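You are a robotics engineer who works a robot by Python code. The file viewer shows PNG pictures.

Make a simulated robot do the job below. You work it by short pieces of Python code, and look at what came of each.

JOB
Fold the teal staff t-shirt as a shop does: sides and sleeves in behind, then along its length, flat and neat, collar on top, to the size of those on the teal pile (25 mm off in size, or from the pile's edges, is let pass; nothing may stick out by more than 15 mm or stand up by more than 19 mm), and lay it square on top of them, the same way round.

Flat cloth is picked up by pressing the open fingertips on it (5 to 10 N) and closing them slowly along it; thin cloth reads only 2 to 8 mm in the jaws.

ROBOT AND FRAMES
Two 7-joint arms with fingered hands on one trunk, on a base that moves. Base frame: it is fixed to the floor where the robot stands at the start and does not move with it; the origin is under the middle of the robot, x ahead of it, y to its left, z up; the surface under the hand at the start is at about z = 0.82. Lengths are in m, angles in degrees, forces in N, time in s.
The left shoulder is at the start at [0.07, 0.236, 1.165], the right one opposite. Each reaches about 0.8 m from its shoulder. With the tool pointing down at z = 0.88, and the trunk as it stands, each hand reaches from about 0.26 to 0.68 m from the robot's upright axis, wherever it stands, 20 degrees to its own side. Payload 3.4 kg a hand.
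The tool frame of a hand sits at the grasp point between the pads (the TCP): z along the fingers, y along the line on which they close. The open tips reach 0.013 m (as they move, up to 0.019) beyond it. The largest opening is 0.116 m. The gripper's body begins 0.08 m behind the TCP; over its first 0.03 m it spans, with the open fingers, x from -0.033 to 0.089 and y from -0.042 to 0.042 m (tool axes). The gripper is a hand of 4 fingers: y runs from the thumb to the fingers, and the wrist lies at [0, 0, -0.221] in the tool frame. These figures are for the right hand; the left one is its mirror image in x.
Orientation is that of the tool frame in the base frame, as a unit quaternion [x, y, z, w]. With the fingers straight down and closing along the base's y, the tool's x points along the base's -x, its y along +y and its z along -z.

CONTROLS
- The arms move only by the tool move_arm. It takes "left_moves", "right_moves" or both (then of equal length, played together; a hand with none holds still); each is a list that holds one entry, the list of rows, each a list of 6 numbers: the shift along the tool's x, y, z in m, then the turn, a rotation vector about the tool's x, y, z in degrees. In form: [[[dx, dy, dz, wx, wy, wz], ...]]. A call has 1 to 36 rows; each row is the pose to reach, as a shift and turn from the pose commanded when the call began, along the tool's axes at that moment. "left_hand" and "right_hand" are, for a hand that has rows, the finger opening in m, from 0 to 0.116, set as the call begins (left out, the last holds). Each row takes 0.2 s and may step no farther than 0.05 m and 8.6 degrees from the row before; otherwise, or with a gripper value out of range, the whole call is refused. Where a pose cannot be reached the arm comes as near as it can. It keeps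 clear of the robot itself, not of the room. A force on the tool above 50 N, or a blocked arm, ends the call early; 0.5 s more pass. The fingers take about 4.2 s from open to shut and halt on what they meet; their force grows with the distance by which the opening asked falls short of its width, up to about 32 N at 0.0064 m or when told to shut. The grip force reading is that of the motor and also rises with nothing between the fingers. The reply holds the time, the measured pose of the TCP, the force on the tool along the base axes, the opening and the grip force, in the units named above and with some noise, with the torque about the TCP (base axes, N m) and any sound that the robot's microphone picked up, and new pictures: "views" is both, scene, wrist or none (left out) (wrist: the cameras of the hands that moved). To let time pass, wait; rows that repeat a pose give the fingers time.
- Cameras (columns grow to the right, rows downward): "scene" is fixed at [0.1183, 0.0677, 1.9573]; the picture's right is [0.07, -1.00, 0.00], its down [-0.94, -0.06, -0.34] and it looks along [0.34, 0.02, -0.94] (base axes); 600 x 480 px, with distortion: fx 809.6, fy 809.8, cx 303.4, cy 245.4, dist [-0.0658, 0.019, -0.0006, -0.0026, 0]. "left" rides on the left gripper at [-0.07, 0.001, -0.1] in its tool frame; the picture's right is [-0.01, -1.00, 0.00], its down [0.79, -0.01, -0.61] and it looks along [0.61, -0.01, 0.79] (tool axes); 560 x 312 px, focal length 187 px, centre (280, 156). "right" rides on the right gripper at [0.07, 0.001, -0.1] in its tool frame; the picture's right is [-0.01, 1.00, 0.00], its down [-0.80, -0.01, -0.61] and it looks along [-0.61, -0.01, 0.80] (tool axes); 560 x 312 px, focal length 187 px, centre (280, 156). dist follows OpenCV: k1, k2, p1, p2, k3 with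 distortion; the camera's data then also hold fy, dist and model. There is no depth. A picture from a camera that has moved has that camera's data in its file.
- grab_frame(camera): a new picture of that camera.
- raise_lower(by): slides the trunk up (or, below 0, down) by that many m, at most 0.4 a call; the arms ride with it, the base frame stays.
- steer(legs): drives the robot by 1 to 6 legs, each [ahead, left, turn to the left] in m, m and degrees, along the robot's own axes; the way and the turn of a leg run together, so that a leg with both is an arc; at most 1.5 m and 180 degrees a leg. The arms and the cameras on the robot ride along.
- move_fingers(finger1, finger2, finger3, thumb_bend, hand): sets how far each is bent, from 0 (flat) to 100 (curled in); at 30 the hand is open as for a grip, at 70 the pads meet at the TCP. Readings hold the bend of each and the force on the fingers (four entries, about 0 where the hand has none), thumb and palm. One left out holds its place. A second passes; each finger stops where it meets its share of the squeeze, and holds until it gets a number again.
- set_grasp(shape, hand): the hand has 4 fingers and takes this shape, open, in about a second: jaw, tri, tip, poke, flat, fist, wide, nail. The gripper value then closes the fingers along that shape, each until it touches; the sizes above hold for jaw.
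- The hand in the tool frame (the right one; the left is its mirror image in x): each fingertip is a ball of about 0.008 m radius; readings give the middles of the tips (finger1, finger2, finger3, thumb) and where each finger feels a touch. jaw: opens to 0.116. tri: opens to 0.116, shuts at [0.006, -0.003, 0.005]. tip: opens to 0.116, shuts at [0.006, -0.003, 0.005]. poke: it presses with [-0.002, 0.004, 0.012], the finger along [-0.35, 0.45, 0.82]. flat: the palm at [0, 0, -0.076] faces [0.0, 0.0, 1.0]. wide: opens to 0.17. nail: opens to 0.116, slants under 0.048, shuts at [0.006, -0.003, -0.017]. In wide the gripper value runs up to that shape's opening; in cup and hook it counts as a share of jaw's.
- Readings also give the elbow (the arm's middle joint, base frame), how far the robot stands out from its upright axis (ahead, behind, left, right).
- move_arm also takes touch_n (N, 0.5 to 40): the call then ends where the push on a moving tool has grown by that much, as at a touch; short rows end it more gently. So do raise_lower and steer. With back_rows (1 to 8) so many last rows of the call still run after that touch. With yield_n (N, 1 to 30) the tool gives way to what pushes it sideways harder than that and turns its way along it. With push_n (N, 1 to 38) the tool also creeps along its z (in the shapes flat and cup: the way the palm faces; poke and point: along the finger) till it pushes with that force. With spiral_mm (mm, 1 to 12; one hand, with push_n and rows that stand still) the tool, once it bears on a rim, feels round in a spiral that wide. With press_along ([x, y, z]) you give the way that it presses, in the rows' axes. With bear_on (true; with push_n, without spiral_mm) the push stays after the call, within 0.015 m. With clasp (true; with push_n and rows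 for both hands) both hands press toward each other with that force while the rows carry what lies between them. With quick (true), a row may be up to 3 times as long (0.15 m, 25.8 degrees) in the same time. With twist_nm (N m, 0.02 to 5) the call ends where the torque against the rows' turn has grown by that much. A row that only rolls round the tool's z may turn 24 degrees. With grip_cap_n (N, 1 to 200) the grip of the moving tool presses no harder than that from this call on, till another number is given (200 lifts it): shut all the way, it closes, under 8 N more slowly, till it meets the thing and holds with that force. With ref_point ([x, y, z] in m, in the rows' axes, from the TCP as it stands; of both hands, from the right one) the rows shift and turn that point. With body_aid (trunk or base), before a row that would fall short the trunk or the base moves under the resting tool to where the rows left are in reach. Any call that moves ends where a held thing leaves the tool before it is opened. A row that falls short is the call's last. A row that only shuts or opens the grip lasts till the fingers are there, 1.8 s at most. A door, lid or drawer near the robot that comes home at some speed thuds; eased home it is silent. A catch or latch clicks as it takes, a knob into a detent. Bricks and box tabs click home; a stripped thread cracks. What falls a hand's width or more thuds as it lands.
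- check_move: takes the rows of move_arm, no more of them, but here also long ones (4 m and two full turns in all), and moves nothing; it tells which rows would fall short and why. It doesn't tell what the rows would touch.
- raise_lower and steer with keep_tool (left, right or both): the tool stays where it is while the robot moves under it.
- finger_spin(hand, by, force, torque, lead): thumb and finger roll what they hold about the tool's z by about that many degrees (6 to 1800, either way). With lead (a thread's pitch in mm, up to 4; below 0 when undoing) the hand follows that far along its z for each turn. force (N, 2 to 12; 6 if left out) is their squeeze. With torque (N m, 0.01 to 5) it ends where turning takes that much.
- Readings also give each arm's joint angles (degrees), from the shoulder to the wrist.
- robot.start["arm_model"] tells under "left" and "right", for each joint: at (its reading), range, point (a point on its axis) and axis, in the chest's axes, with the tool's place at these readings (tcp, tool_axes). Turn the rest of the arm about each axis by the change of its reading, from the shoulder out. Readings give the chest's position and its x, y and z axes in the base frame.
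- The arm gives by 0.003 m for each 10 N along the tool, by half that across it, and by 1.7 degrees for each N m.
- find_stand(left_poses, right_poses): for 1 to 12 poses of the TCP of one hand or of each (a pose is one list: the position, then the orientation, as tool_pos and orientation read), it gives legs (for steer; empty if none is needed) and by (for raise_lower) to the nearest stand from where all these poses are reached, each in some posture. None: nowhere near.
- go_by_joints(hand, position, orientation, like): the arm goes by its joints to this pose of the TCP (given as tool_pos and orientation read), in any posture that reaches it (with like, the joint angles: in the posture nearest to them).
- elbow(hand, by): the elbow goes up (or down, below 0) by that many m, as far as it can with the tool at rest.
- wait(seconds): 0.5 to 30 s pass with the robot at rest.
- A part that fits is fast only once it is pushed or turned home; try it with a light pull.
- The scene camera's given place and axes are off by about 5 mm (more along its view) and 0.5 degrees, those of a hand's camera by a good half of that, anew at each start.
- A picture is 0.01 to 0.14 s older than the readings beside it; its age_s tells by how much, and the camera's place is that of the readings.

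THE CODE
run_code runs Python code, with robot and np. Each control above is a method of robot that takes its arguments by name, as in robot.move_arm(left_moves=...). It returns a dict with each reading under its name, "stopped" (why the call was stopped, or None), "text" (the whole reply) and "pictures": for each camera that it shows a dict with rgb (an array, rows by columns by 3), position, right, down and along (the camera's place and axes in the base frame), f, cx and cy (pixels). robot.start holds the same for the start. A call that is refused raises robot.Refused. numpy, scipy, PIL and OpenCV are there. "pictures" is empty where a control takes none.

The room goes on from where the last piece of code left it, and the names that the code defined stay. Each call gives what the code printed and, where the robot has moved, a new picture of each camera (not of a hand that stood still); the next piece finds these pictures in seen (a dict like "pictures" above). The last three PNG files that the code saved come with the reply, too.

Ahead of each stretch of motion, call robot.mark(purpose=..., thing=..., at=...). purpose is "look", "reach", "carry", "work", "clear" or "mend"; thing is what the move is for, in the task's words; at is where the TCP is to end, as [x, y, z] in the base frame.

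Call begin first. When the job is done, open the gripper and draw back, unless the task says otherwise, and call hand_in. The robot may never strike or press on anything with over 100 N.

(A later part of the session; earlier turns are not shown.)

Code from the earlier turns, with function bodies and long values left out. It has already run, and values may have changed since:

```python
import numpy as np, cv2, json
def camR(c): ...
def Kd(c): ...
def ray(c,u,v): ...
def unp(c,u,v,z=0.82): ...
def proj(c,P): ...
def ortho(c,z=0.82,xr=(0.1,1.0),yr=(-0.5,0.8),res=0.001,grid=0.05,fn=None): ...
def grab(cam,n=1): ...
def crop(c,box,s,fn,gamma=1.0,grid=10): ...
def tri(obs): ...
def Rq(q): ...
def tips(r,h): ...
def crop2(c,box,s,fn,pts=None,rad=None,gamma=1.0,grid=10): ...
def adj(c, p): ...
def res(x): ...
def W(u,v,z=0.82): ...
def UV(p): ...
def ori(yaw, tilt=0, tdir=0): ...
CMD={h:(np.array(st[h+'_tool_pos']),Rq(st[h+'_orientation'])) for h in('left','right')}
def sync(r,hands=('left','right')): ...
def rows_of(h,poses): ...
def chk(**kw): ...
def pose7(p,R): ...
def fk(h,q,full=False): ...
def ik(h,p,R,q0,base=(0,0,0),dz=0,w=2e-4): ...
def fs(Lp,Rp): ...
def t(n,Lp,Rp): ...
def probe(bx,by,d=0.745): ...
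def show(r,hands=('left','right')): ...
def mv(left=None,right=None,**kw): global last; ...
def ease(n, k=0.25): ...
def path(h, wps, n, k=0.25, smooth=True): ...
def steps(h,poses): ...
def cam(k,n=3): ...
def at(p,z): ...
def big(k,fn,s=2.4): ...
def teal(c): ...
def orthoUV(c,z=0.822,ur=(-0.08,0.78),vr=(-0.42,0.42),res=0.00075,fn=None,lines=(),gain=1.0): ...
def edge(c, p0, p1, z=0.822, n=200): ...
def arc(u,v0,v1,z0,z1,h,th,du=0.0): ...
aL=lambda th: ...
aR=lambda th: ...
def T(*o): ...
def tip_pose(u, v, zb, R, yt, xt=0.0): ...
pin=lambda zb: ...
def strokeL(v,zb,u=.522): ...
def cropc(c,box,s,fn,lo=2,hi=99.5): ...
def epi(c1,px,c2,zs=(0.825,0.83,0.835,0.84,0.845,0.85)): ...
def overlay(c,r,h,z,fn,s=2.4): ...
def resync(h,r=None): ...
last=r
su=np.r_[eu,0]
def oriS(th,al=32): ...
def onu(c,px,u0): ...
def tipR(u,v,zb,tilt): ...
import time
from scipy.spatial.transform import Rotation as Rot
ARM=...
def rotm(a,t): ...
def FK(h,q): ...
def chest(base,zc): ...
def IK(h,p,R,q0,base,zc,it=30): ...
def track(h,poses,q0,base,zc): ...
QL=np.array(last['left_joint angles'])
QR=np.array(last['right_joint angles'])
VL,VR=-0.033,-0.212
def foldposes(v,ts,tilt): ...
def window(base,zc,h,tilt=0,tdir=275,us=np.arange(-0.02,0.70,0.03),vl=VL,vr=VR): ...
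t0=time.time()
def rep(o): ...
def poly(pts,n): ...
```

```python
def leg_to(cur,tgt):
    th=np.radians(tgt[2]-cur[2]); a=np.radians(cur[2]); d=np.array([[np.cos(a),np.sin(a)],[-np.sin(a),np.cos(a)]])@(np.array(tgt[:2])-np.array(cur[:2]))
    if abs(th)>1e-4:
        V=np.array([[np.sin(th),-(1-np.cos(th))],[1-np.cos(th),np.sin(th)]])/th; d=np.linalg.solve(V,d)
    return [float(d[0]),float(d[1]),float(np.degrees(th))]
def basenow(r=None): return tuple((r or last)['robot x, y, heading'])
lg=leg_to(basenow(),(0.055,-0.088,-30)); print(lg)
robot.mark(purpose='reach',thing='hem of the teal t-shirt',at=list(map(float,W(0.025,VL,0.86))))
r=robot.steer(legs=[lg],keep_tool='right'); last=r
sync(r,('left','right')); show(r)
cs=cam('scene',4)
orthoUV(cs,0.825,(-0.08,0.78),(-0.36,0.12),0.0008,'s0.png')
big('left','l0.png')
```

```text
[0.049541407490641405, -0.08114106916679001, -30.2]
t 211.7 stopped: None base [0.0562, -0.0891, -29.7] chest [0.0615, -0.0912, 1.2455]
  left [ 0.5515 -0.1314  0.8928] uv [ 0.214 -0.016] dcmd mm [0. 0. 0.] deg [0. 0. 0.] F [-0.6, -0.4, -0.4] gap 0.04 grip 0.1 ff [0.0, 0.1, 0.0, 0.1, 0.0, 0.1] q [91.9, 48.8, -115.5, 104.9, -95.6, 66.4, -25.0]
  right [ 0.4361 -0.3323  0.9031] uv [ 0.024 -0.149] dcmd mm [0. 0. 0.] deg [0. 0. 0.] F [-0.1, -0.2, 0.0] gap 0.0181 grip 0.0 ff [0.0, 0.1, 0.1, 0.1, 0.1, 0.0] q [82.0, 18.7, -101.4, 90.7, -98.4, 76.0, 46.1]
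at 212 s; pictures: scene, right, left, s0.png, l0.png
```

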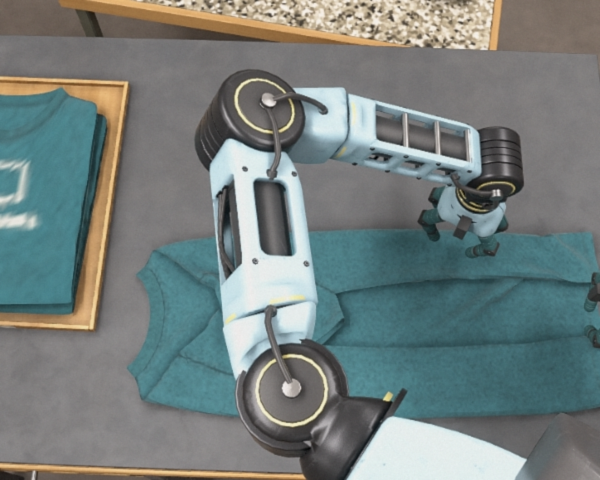

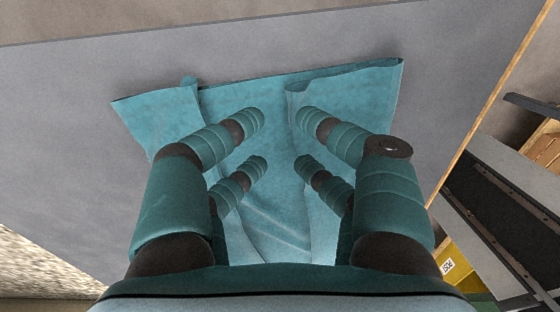

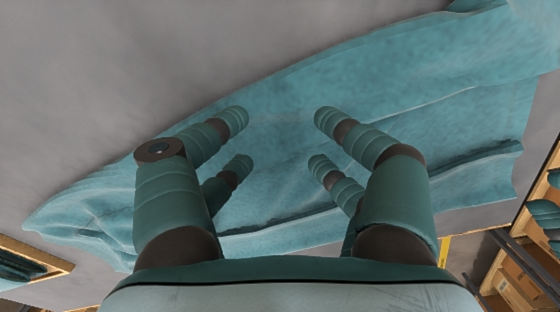

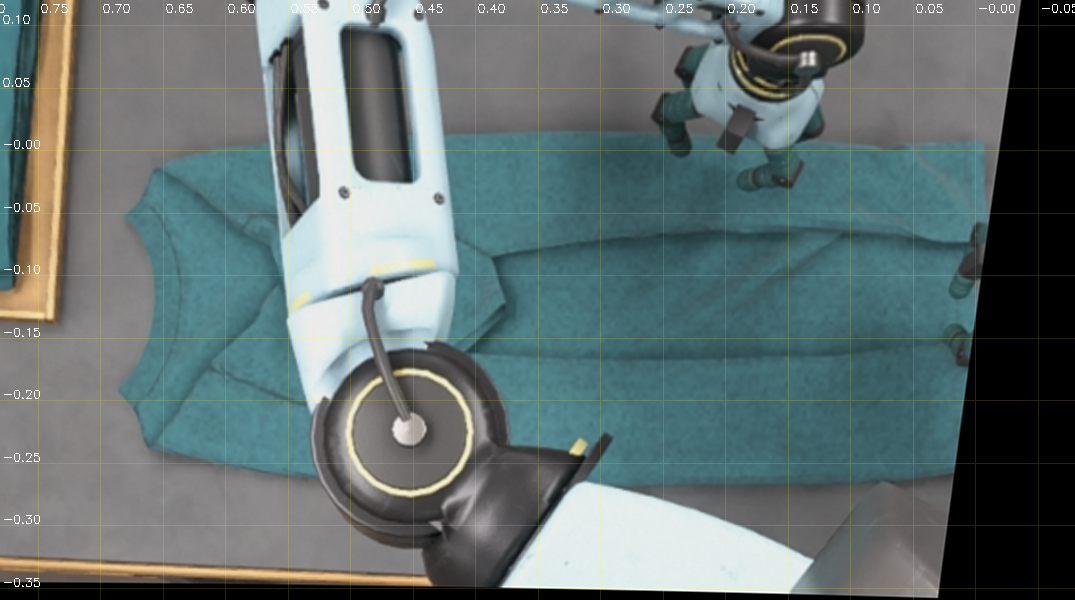

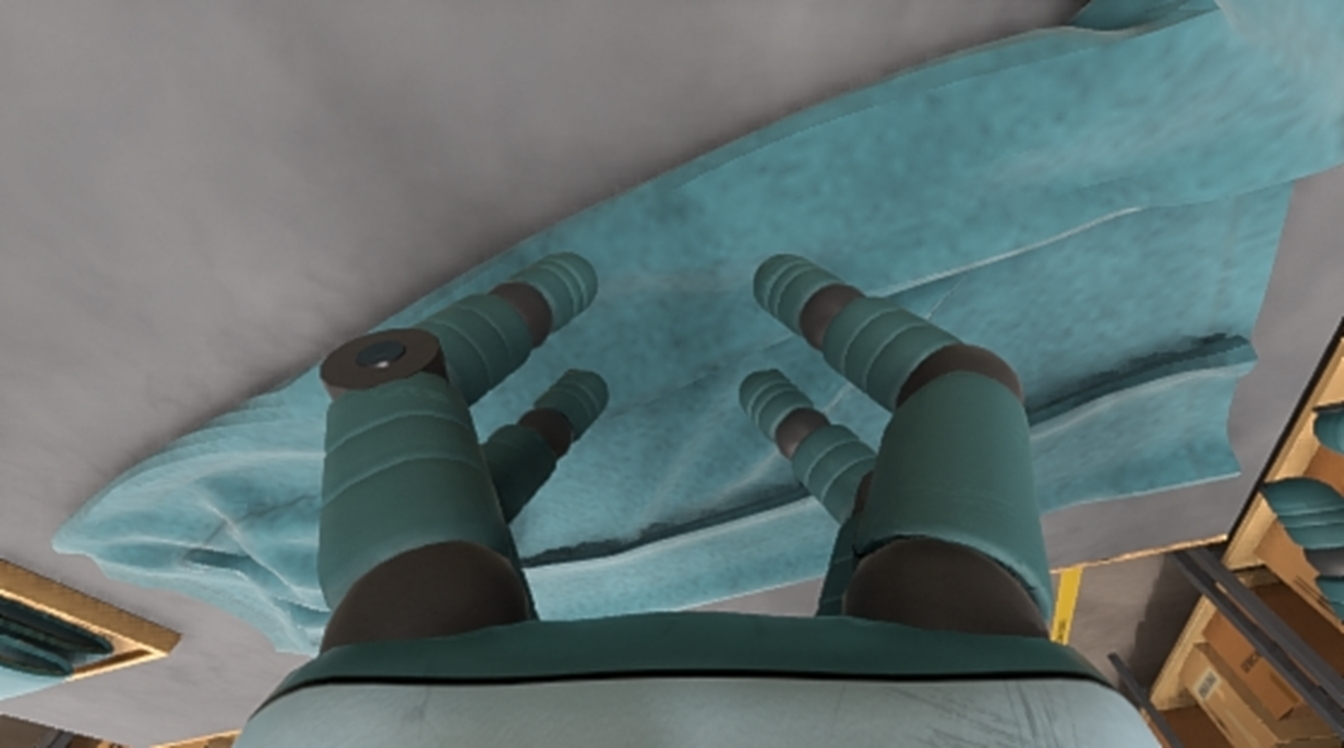

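```python
Y5=ori(5)
PL=path('left',[(W(0.10,-0.028,0.89),ori(-5)),(W(0.022,VL,0.858),Y5)],14)
PR=path('right',[(W(0.026,-0.19,0.895),ori(45)),(W(0.027,VR,0.858),Y5)],14)
print(steps('left',PL),steps('right',PR))
print(chk(left=PL,right=PR))
robot.mark(purpose='reach',thing='hem corners of the teal t-shirt',at=list(map(float,PR[-1][0])))
r=mv(PL,PR,left_hand=0.032,right_hand=0.032)
show(r)
cl=cam('left',4); cr=cam('right',4)
big('left','l0.png'); big('right','r0.png')
```

```text
(np.float64(0.02), np.float64(2.7)) (np.float64(0.009), np.float64(7.9))
every row is in reach
left fingertips at the last pose, as now bent (base frame): [[0.568, -0.296, 0.854], [0.53, -0.299, 0.855], [0.535, -0.355, 0.854], [0.572, -0.351, 0.855]]
right fingertips at the last pose, as now bent (base frame): [[0.352, -0.32, 0.853], [0.39, -0.317, 0.853], [0.393, -0.351, 0.853], [0.356, -0.354, 0.853]]
{'stopped': None, 'text': 'every row is in reach\nleft fingertips at the last pose, as now bent (base frame): [[0.568, -0.296, 0.854], [0.53, -0.299, 0.855], [0.535, -0.355, 0.854], [0.572, -0.351, 0.855]]\nright fingertips at the last pose, as now bent (base frame): [[0.352, -0.32, 0.853], [0.39, -0.317, 0.853], [0.393, -0.351, 0.853], [0.356, -0.354, 0.853]]', 'every row is in reach': '', 'left fingertips at the last pose, as now bent (base frame)': [[0.568, -0.296, 0.854], [0.53, -0.299, 0.855], [0.535, -0.355, 0.854], [0.572, -0.351, 0.855]], 'right fingertips at the last pose, as now bent (base frame)': [[0.352, -0.32, 0.853], [0.39, -0.317, 0.853], [0.393, -0.351, 0.853], [0.356, -0.354, 0.853]], 'pictures': {}}
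t 215.1 stopped: None base [0.0562, -0.089, -29.6] chest [0.0608, -0.0919, 1.2458]
  left [ 0.5513 -0.3249  0.8582] uv [ 0.022 -0.033] dcmd mm [-0.4 -0.4  0.2] deg [-0.1 -0.   0. ] F [-0.3, 0.4, -0.2] gap 0.0324 grip 0.1 ff [0.1, 0.1, 0.0, 0.0, 0.0, 0.1] q [80.0, 7.0, -107.5, 56.3, -88.2, 68.7, -4.7]
  right [ 0.3717 -0.335   0.8581] uv [ 0.027 -0.213] dcmd mm [-1.3  0.1  0.1] deg [0.1 0.1 0.2] F [0.0, 0.0, 0.3] gap 0.0316 grip 0.1 ff [0.1, 0.0, 0.0, 0.1, 0.0, 0.1] q [73.6, 27.7, -101.7, 103.3, -109.2, 75.1, 134.7]
at 215 s; pictures: scene, right, left, l0.png, r0.png
```

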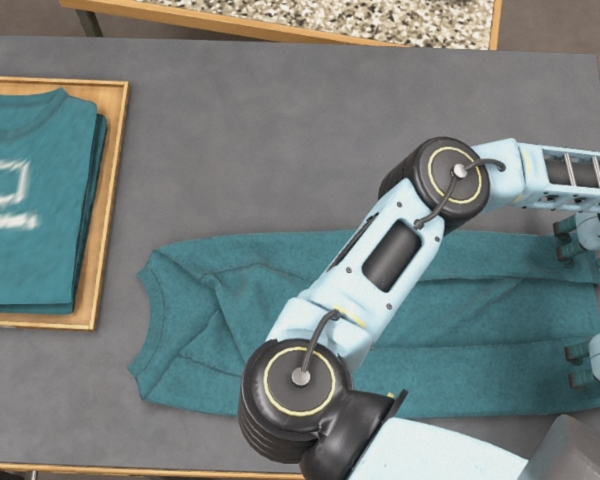

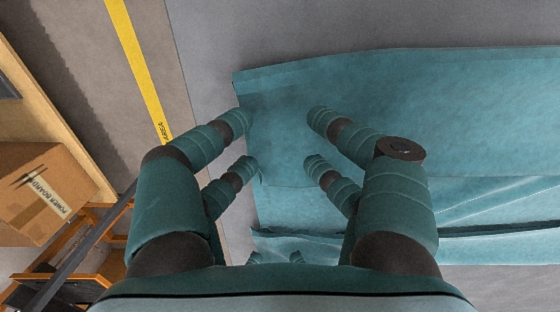

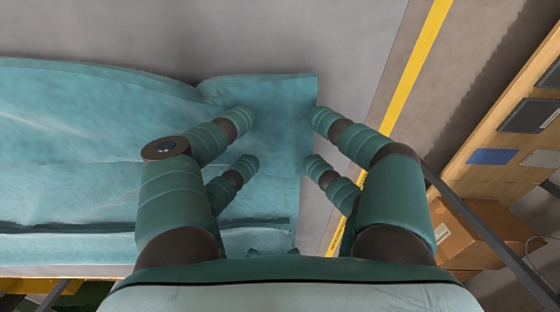

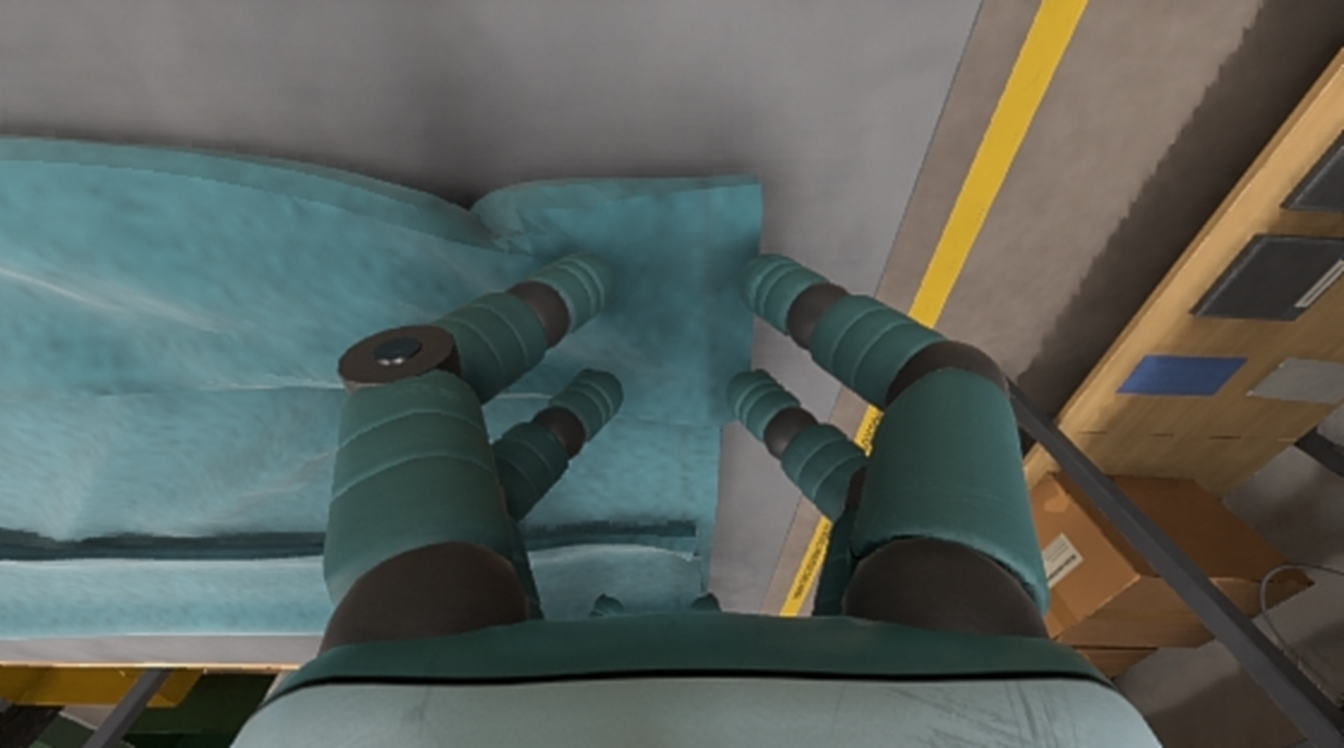

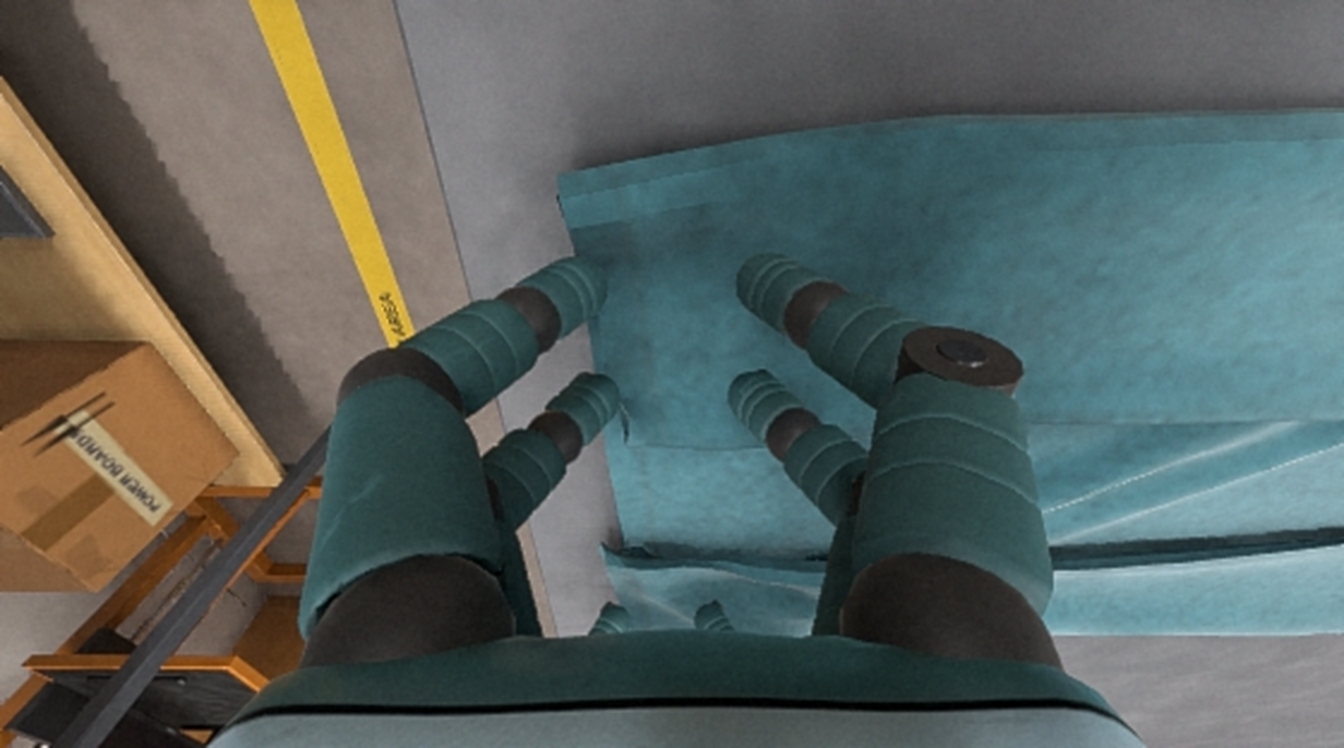

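```python
def uvp(c,px,z): 
    p=unp(c,px[0],px[1],z); return np.round(UV(p),4)
for nm,c,pts in (('L',cl,[(760,180),(758,240),(752,350),(722,428),(715,510)]),('R',cr,[(558,175),(575,250),(592,345),(607,450),(620,520),(626,420)])):
    for px in pts:
        print(nm,px,[uvp(c,(px[0]/2.4,px[1]/2.4),z) for z in (0.823,0.828,0.833)])
for h in ('left','right'): print(h,[np.round(UV(p),4) for p in tips(last,h)])
```

```text
L (760, 180) [array([-0.0052,  0.0032]), array([-0.0042,  0.0044]), array([-0.0033,  0.0056])]
L (758, 240) [array([-0.0069, -0.0143]), array([-0.0058, -0.0124]), array([-0.0048, -0.0105])]
L (752, 350) [array([-0.01  , -0.0551]), array([-0.0089, -0.0517]), array([-0.0077, -0.0483])]
L (722, 428) [array([-0.0023, -0.0944]), array([-0.0014, -0.0895]), array([-0.0006, -0.0847])]
L (715, 510) [array([-0.0033, -0.1501]), array([-0.0024, -0.1432]), array([-0.0015, -0.1362])]
R (558, 175) [array([-0.0041, -0.2509]), array([-0.003, -0.252]), array([-0.0018, -0.2532])]
R (575, 250) [array([-0.0023, -0.2293]), array([-0.0012, -0.2312]), array([-1.000e-04, -2.332e-01])]
R (592, 345) [array([-0.0009, -0.1944]), array([ 1.000e-04, -1.977e-01]), array([ 0.0012, -0.201 ])]
R (607, 450) [array([-0.0005, -0.1411]), array([ 0.0006, -0.1464]), array([ 0.0016, -0.1516])]
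R (620, 520) [array([ 0.0015, -0.0917]), array([ 0.0024, -0.0988]), array([ 0.0034, -0.1059])]
R (626, 420) [array([ 0.0087, -0.1583]), array([ 0.0094, -0.163 ]), array([ 0.0101, -0.1676])]
left [array([ 0.0448, -0.0143]), array([ 0.0455, -0.0525]), array([-0.0017, -0.0522]), array([-0.0032, -0.0142])]
right [array([ 0.0511, -0.2324]), array([ 0.052 , -0.1944]), array([ 0.0036, -0.1941]), array([ 0.0032, -0.2316])]
at 215 s; pictures: none, as the robot has not moved
```

```python
PL=path('left',[(W(0.025,VL,0.8375),Y5)],5); PR=path('right',[(W(0.0285,VR+0.001,0.8375),Y5)],5)
robot.mark(purpose='reach',thing='hem corners of the teal t-shirt',at=list(map(float,PR[-1][0])))
r=mv(PL,PR); show(r)
r=mv([CMD['left']]*4,[CMD['right']]*4,push_n=7); show(r)
def closeL(h,d,n=8,step=0.0027):
    p,R=CMD[h]; L=np.linalg.norm(d)
    return [(p+d/L*min(L,step*(i+1)),R) for i in range(n)]
r=mv(closeL('left',su*0.016),closeL('right',su*0.016),left_hand=0,right_hand=0,push_n=7); show(r)
print(r['left_fingertips'],r['right_fingertips'])
big('left','l0.png'); big('right','r0.png')
```

```text
t 216.6 stopped: None base [0.0562, -0.089, -29.6] chest [0.0606, -0.0919, 1.2458]
  left [ 0.5511 -0.3222  0.8384] uv [ 0.024 -0.033] dcmd mm [-0.3 -0.7  0.9] deg [-0.1 -0.   0. ] F [-0.1, 0.1, 0.4] gap 0.0324 grip 0.2 ff [0.1, 0.1, 0.0, 0.0, 0.0, 0.0] q [77.7, 6.1, -108.1, 53.9, -88.9, 66.9, -5.7]
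  right [ 0.373  -0.3338  0.8386] uv [ 0.028 -0.212] dcmd mm [-0.8 -0.3  1.1] deg [0.1 0.1 0.3] F [-0.2, -0.8, 3.3] gap 0.0321 grip 0.1 ff [0.1, 0.0, 0.1, 0.1, 0.1, 0.0] q [71.6, 26.4, -102.7, 100.6, -111.0, 73.3, 134.2]
t 217.9 stopped: None base [0.0562, -0.089, -29.6] chest [0.0596, -0.0914, 1.2458]
  left [ 0.5509 -0.3221  0.8361] uv [ 0.024 -0.034] dcmd mm [-0.5 -0.6 -1.4] deg [ 0.  -0.1  0.2] F [0.6, -0.3, 6.9] gap 0.0321 grip 0.1 ff [0.0, 0.1, 0.0, 0.0, 0.0, 0.1] q [77.3, 5.6, -108.1, 52.8, -88.9, 66.9, -6.1]
  right [ 0.3727 -0.3334  0.8378] uv [ 0.029 -0.212] dcmd mm [-1.1  0.1  0.3] deg [-0.   0.1  0.3] F [0.0, -1.0, 5.5] gap 0.0324 grip 0.0 ff [0.1, 0.0, 0.1, 0.0, 0.0, 0.0] q [71.5, 26.2, -102.8, 100.4, -111.1, 73.2, 134.2]
t 220.4 stopped: None base [0.0562, -0.089, -29.6] chest [0.0591, -0.0913, 1.2458]
  left [ 0.5492 -0.3067  0.8361] uv [ 0.04  -0.034] dcmd mm [-0.9 -1.2 -1.4] deg [-0.2 -0.1  0. ] F [-0.9, -1.2, 7.5] gap 0.0005 grip 31.9 ff [0.0, 0.0, 0.0, 0.0, 0.0, 0.1] q [78.2, 9.8, -108.8, 59.3, -89.9, 66.0, -3.8]
  right [ 0.372  -0.3176  0.8384] uv [ 0.044 -0.211] dcmd mm [-0.4 -0.   0.9] deg [-0.   0.1  0.3] F [-0.4, -1.0, 6.3] gap 0.0035 grip 32.1 ff [0.0, 0.0, 0.1, 0.0, 0.1, 0.1] q [71.0, 24.2, -102.6, 100.5, -111.6, 74.0, 136.3]
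[[-0.0195, 0.0099, 0.0055], [0.0194, 0.0144, 0.0034], [0.0193, -0.0035, 0.0041], [-0.0183, -0.0074, 0.0056]] [[0.0189, 0.0051, 0.0041], [-0.0188, 0.0061, 0.0053], [-0.0183, -0.0122, 0.0058], [0.0184, -0.0109, 0.0038]]
at 222 s; pictures: scene, right, left, l0.png, r0.png
```

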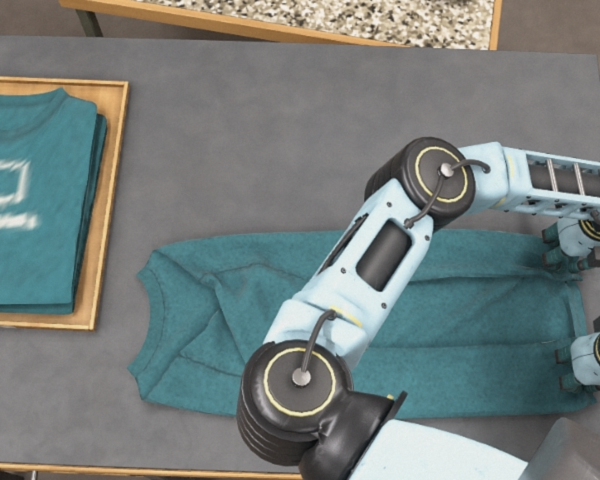

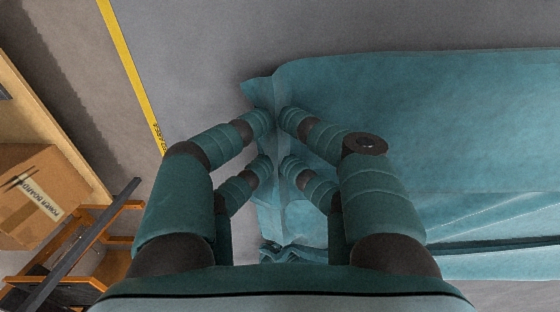

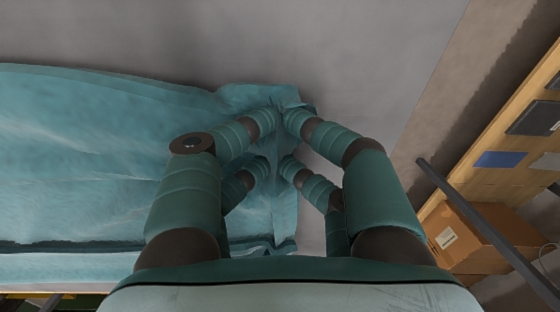

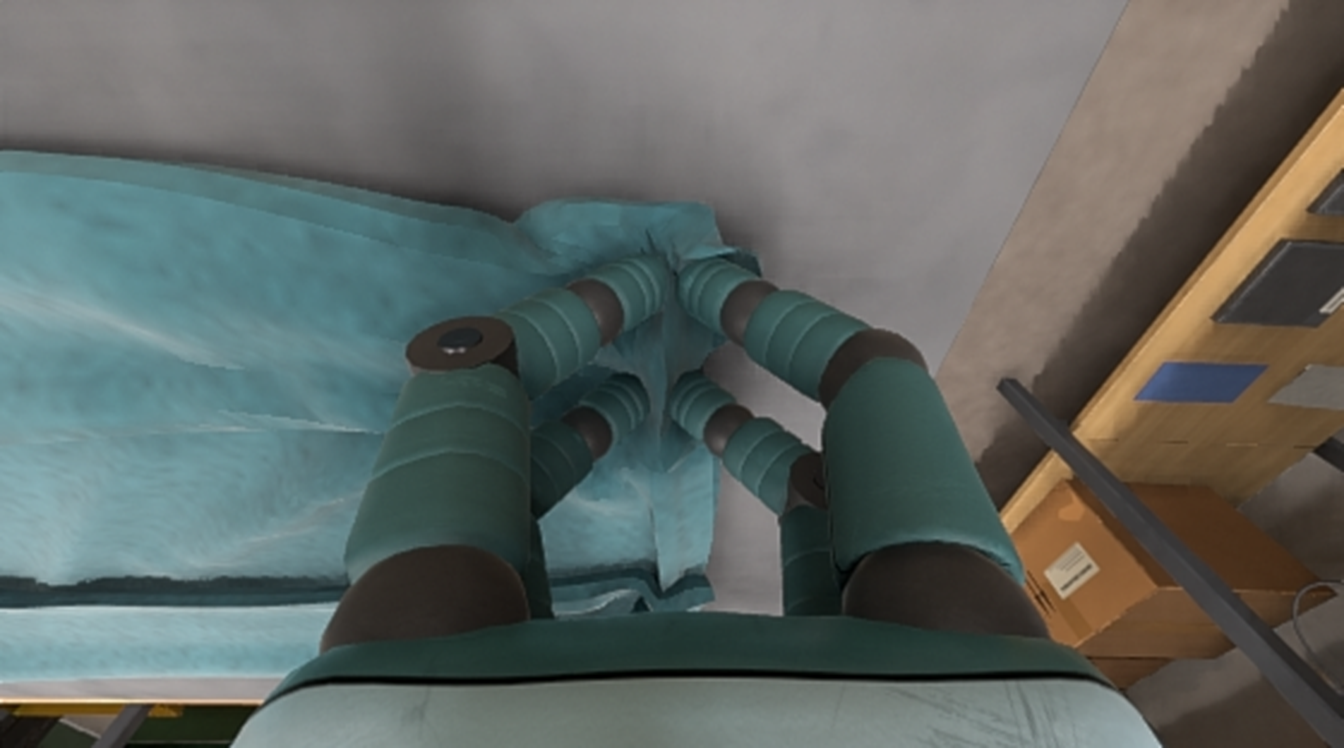

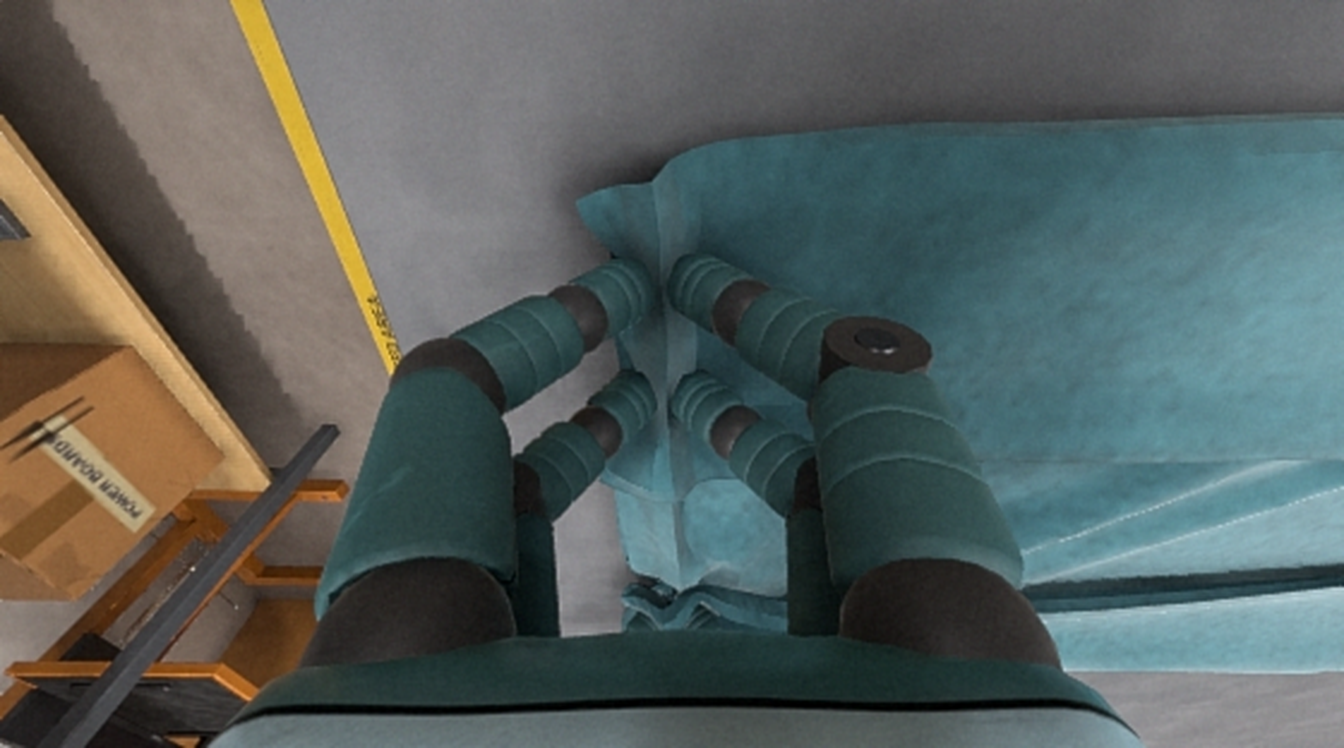

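```python
resync('left'); resync('right')
VL2,VR2=-0.0325,-0.2135
PL=path('left',[(W(0.044,VL2,0.915),Y5)],7); PR=path('right',[(W(0.047,VR2,0.915),Y5)],7)
robot.mark(purpose='work',thing='fold the teal t-shirt along its length',at=list(map(float,W(0.505,VR2,0.85))))
r=mv(PL,PR); show(r)
print(r['left_fingertips'],r['right_fingertips'])
cs=cam('scene',3); cropc(cs,(400,180,600,440),4,'s0.png')
big('left','l0.png'); big('right','r0.png')
```

```text
t 224.1 stopped: None base [0.0562, -0.089, -29.6] chest [0.0609, -0.0917, 1.2457]
  left [ 0.5509 -0.3018  0.9128] uv [ 0.045 -0.032] dcmd mm [ 0.6  0.7 -2.2] deg [-0.1 -0.   0. ] F [-0.6, -0.1, -1.3] gap 0.0008 grip 31.9 ff [0.1, 0.1, 0.1, 0.0, 0.1, 0.0] q [86.7, 15.7, -105.8, 70.8, -87.6, 73.0, 0.0]
  right [ 0.3693 -0.3151  0.9127] uv [ 0.047 -0.214] dcmd mm [-0.4  0.2 -2.3] deg [0.1 0.1 0.3] F [0.0, 0.0, -1.0] gap 0.0035 grip 32.1 ff [0.1, 0.0, 0.0, 0.0, 0.0, 0.0] q [77.2, 27.1, -96.9, 109.0, -105.0, 81.8, 138.7]
[[-0.0191, 0.0089, 0.0038], [0.0194, 0.0144, 0.0034], [0.0193, -0.0035, 0.0041], [-0.0183, -0.0074, 0.0056]] [[0.0189, 0.0051, 0.0041], [-0.0188, 0.0061, 0.0053], [-0.0183, -0.0122, 0.0058], [0.0184, -0.0109, 0.0038]]
at 224 s; pictures: scene, right, left, s0.png, l0.png, r0.png
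```

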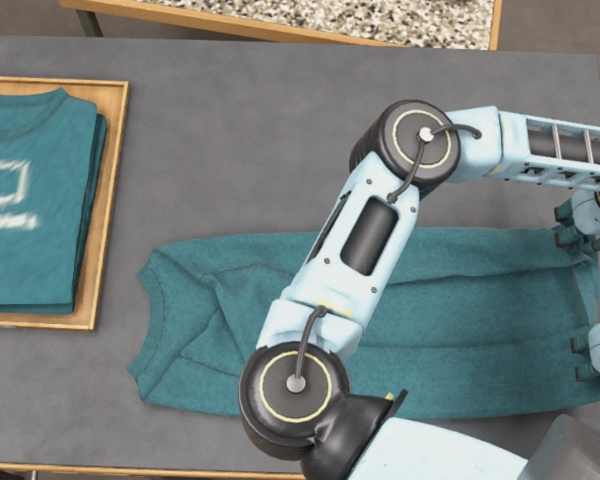

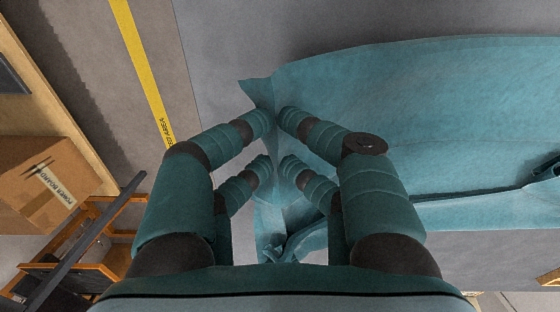

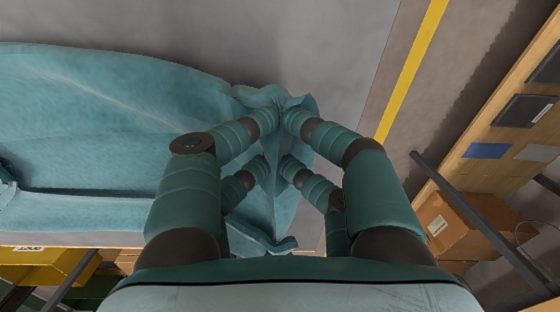

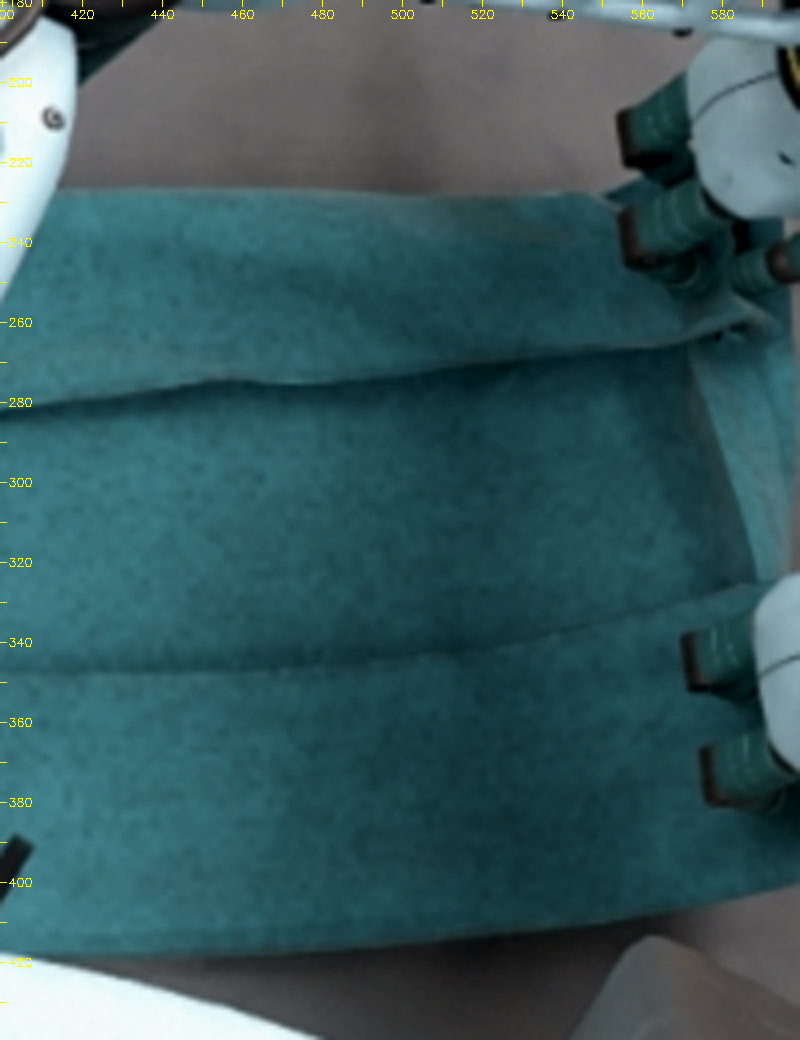

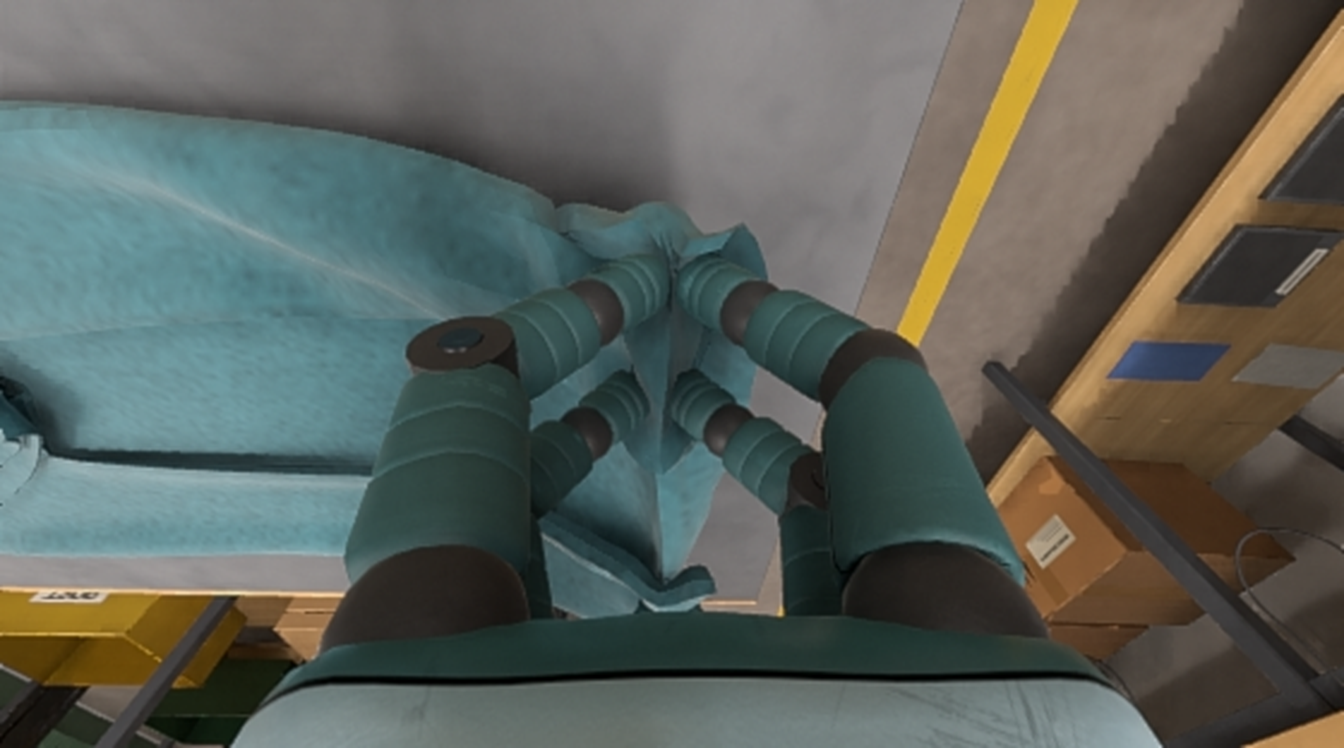

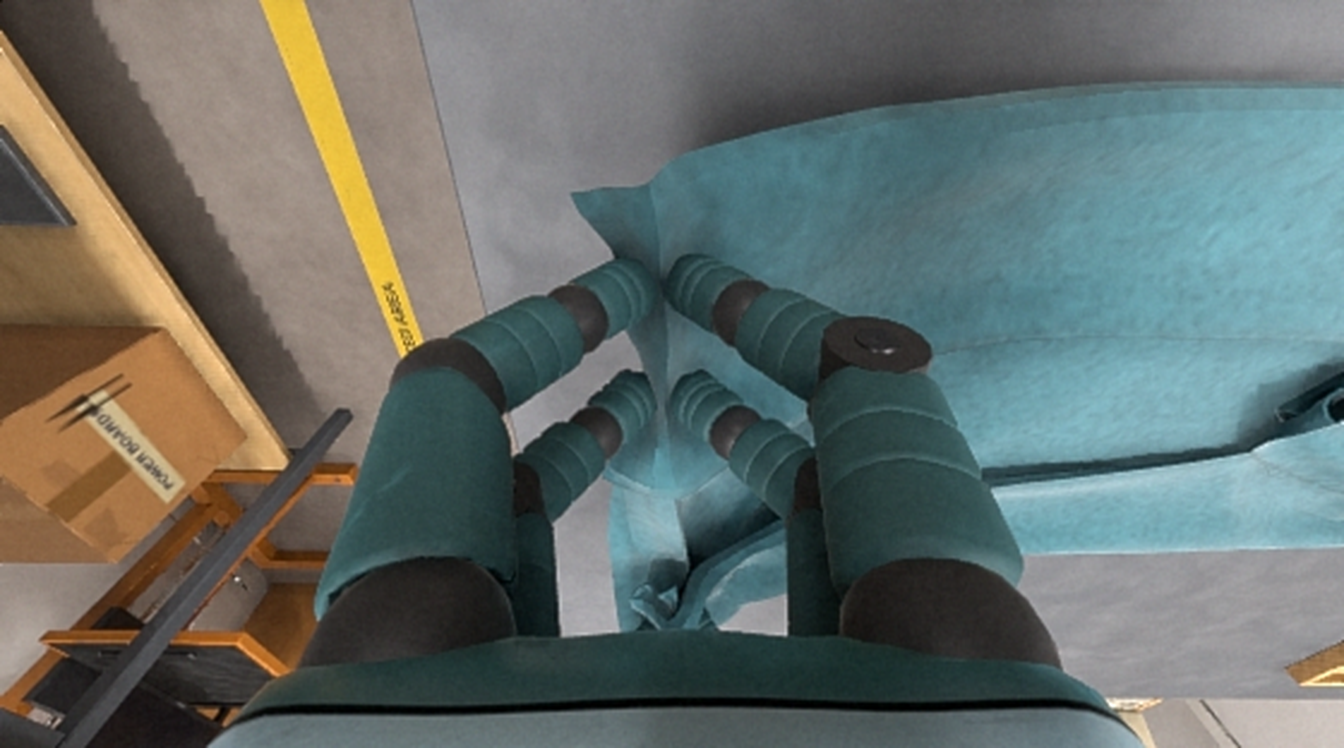

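```python
cs=cam('scene',8); cl=cam('left',6); cr=cam('right',6)
cropc(cs,(520,200,600,340),8,'s0.png')
cropc(cl,(210,70,340,270),6,'l0.png')
cropc(cr,(230,170,350,270),10,'r0.png')
```

```text
at 224 s; pictures: s0.png, l0.png, r0.png
```

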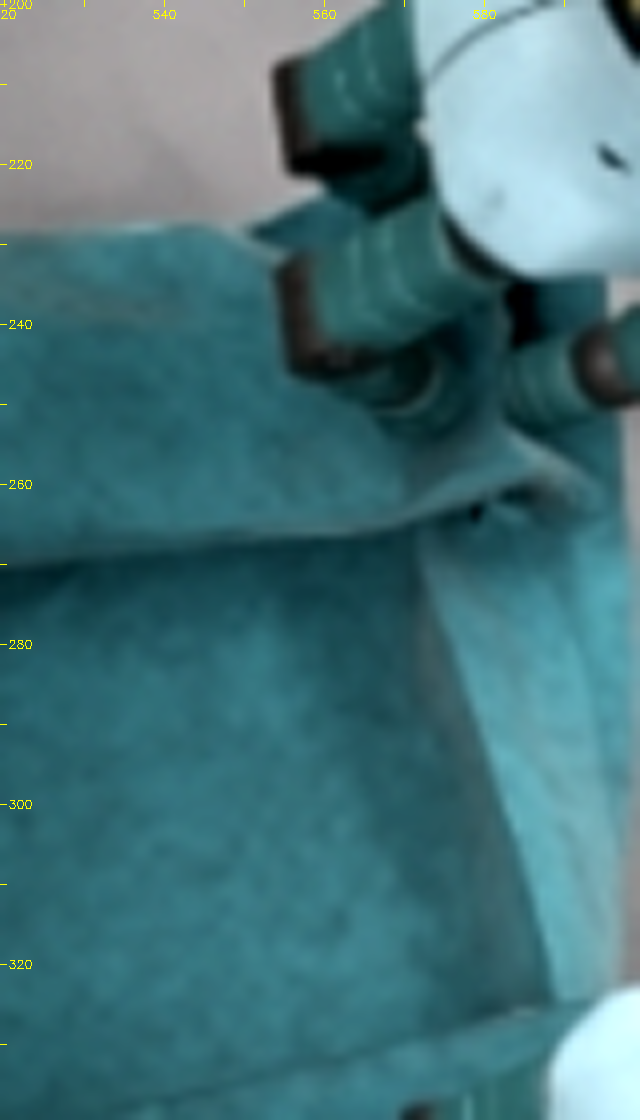

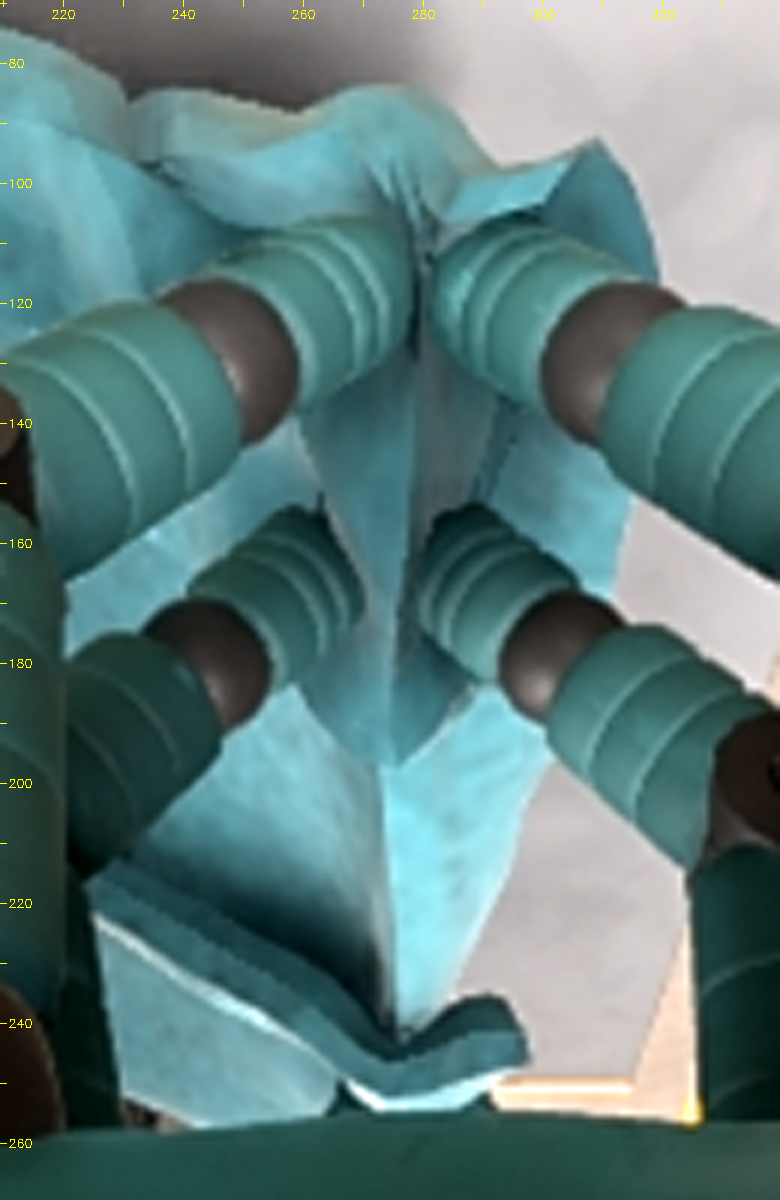

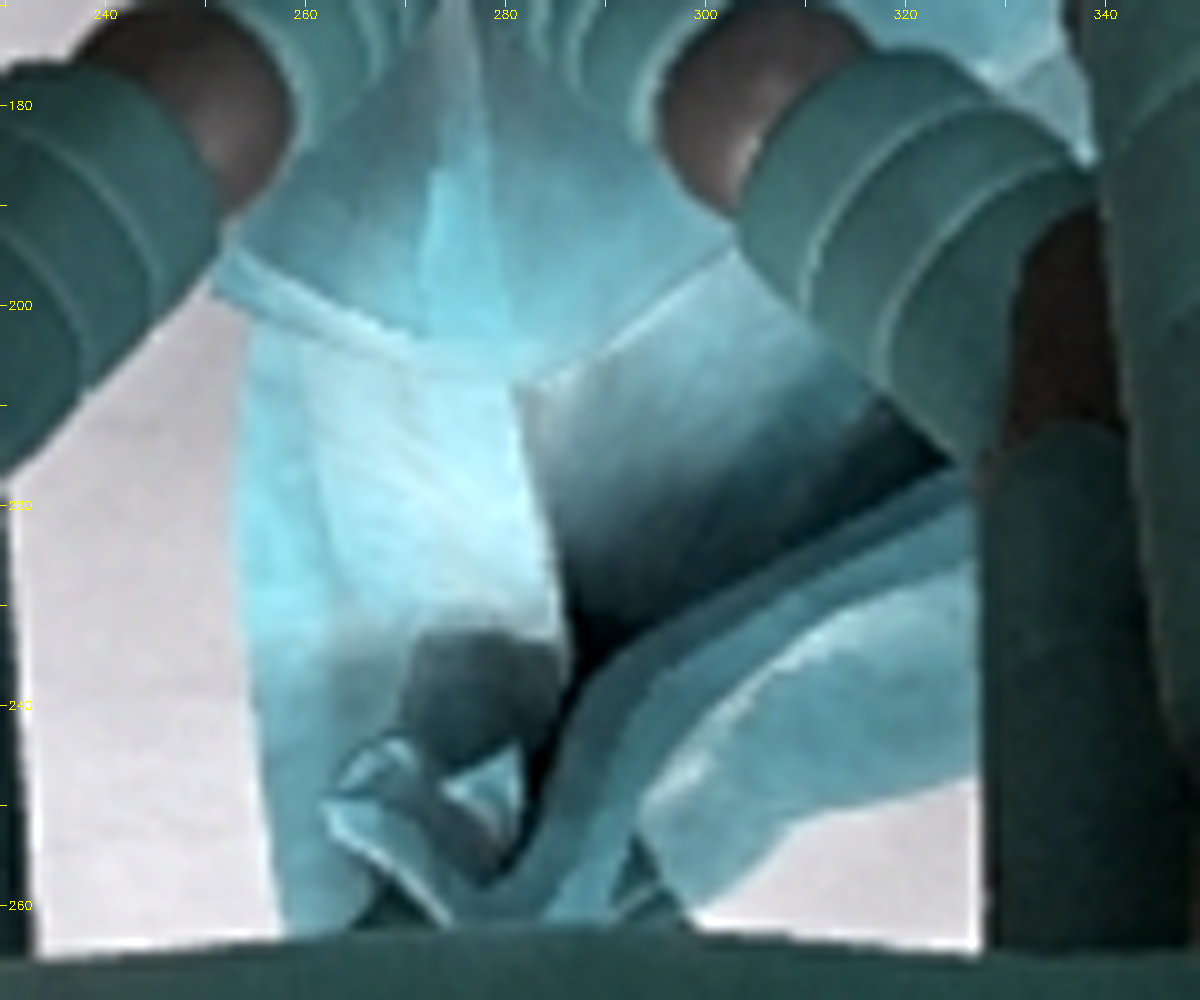

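```python
VL2,VR2=-0.014,-0.2165
PL=path('left',[(W(0.055,-0.022,1.01),Y5),(W(0.09,VL2,1.108),Y5),(W(0.15,VL2,1.118),Y5),(W(0.215,VL2,1.108),Y5)],20)
PR=[(p+W(0.002,-0.2135+(VR2+0.2135)*min(1,i/10),p[2])-W(0,UV(p)[1],p[2]),R) for i,(p,R) in enumerate(PL)]
print(steps('left',PL),steps('right',PR)); print([np.round(UV(p),3) for p,R in PR[::4]])
c=chk(left=PL,right=PR)
if 'every row is in reach' in c['text']:
    r=mv(PL,PR); show(r)
    cs=cam('scene',3); orthoUV(cs,0.825,(-0.08,0.78),(-0.36,0.12),0.0008,'s0.png')
    big('left','l0.png'); big('right','r0.png')
```

```text
(np.float64(0.026), np.float64(0.0)) (np.float64(0.026), np.float64(0.0))
[array([ 0.046, -0.214]), array([ 0.05 , -0.215]), array([ 0.068, -0.216]), array([ 0.116, -0.217]), array([ 0.198, -0.217])]
every row is in reach
left fingertips at the last pose, as now bent (base frame): [[0.572, -0.119, 1.101], [0.534, -0.117, 1.102], [0.535, -0.135, 1.101], [0.572, -0.135, 1.1]]
right fingertips at the last pose, as now bent (base frame): [[0.332, -0.142, 1.1], [0.37, -0.139, 1.1], [0.371, -0.157, 1.099], [0.334, -0.159, 1.101]]
t 229.4 stopped: None base [0.0562, -0.089, -29.6] chest [0.061, -0.0901, 1.2445]
  left [ 0.5541 -0.1298  1.1056] uv [ 0.216 -0.014] dcmd mm [ 0.3  0.7 -2.4] deg [-0.2  0.1  0. ] F [-0.8, -0.1, -0.8] gap 0.0008 grip 31.7 ff [0.0, 0.0, 0.0, 0.1, 0.0, 0.0] q [108.5, 53.5, -97.1, 107.7, -77.2, 93.9, -1.3]
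  right [ 0.3509 -0.1471  1.1059] uv [ 0.216 -0.218] dcmd mm [-1.  -0.9 -2.1] deg [0.1 0.2 0.3] F [0.6, 0.0, -0.3] gap 0.0035 grip 32.4 ff [0.0, 0.0, 0.0, 0.0, 0.0, 0.1] q [101.3, -0.7, -82.9, 104.2, -77.3, 93.8, 161.0]
at 230 s; pictures: scene, right, left, s0.png, l0.png, r0.png
```

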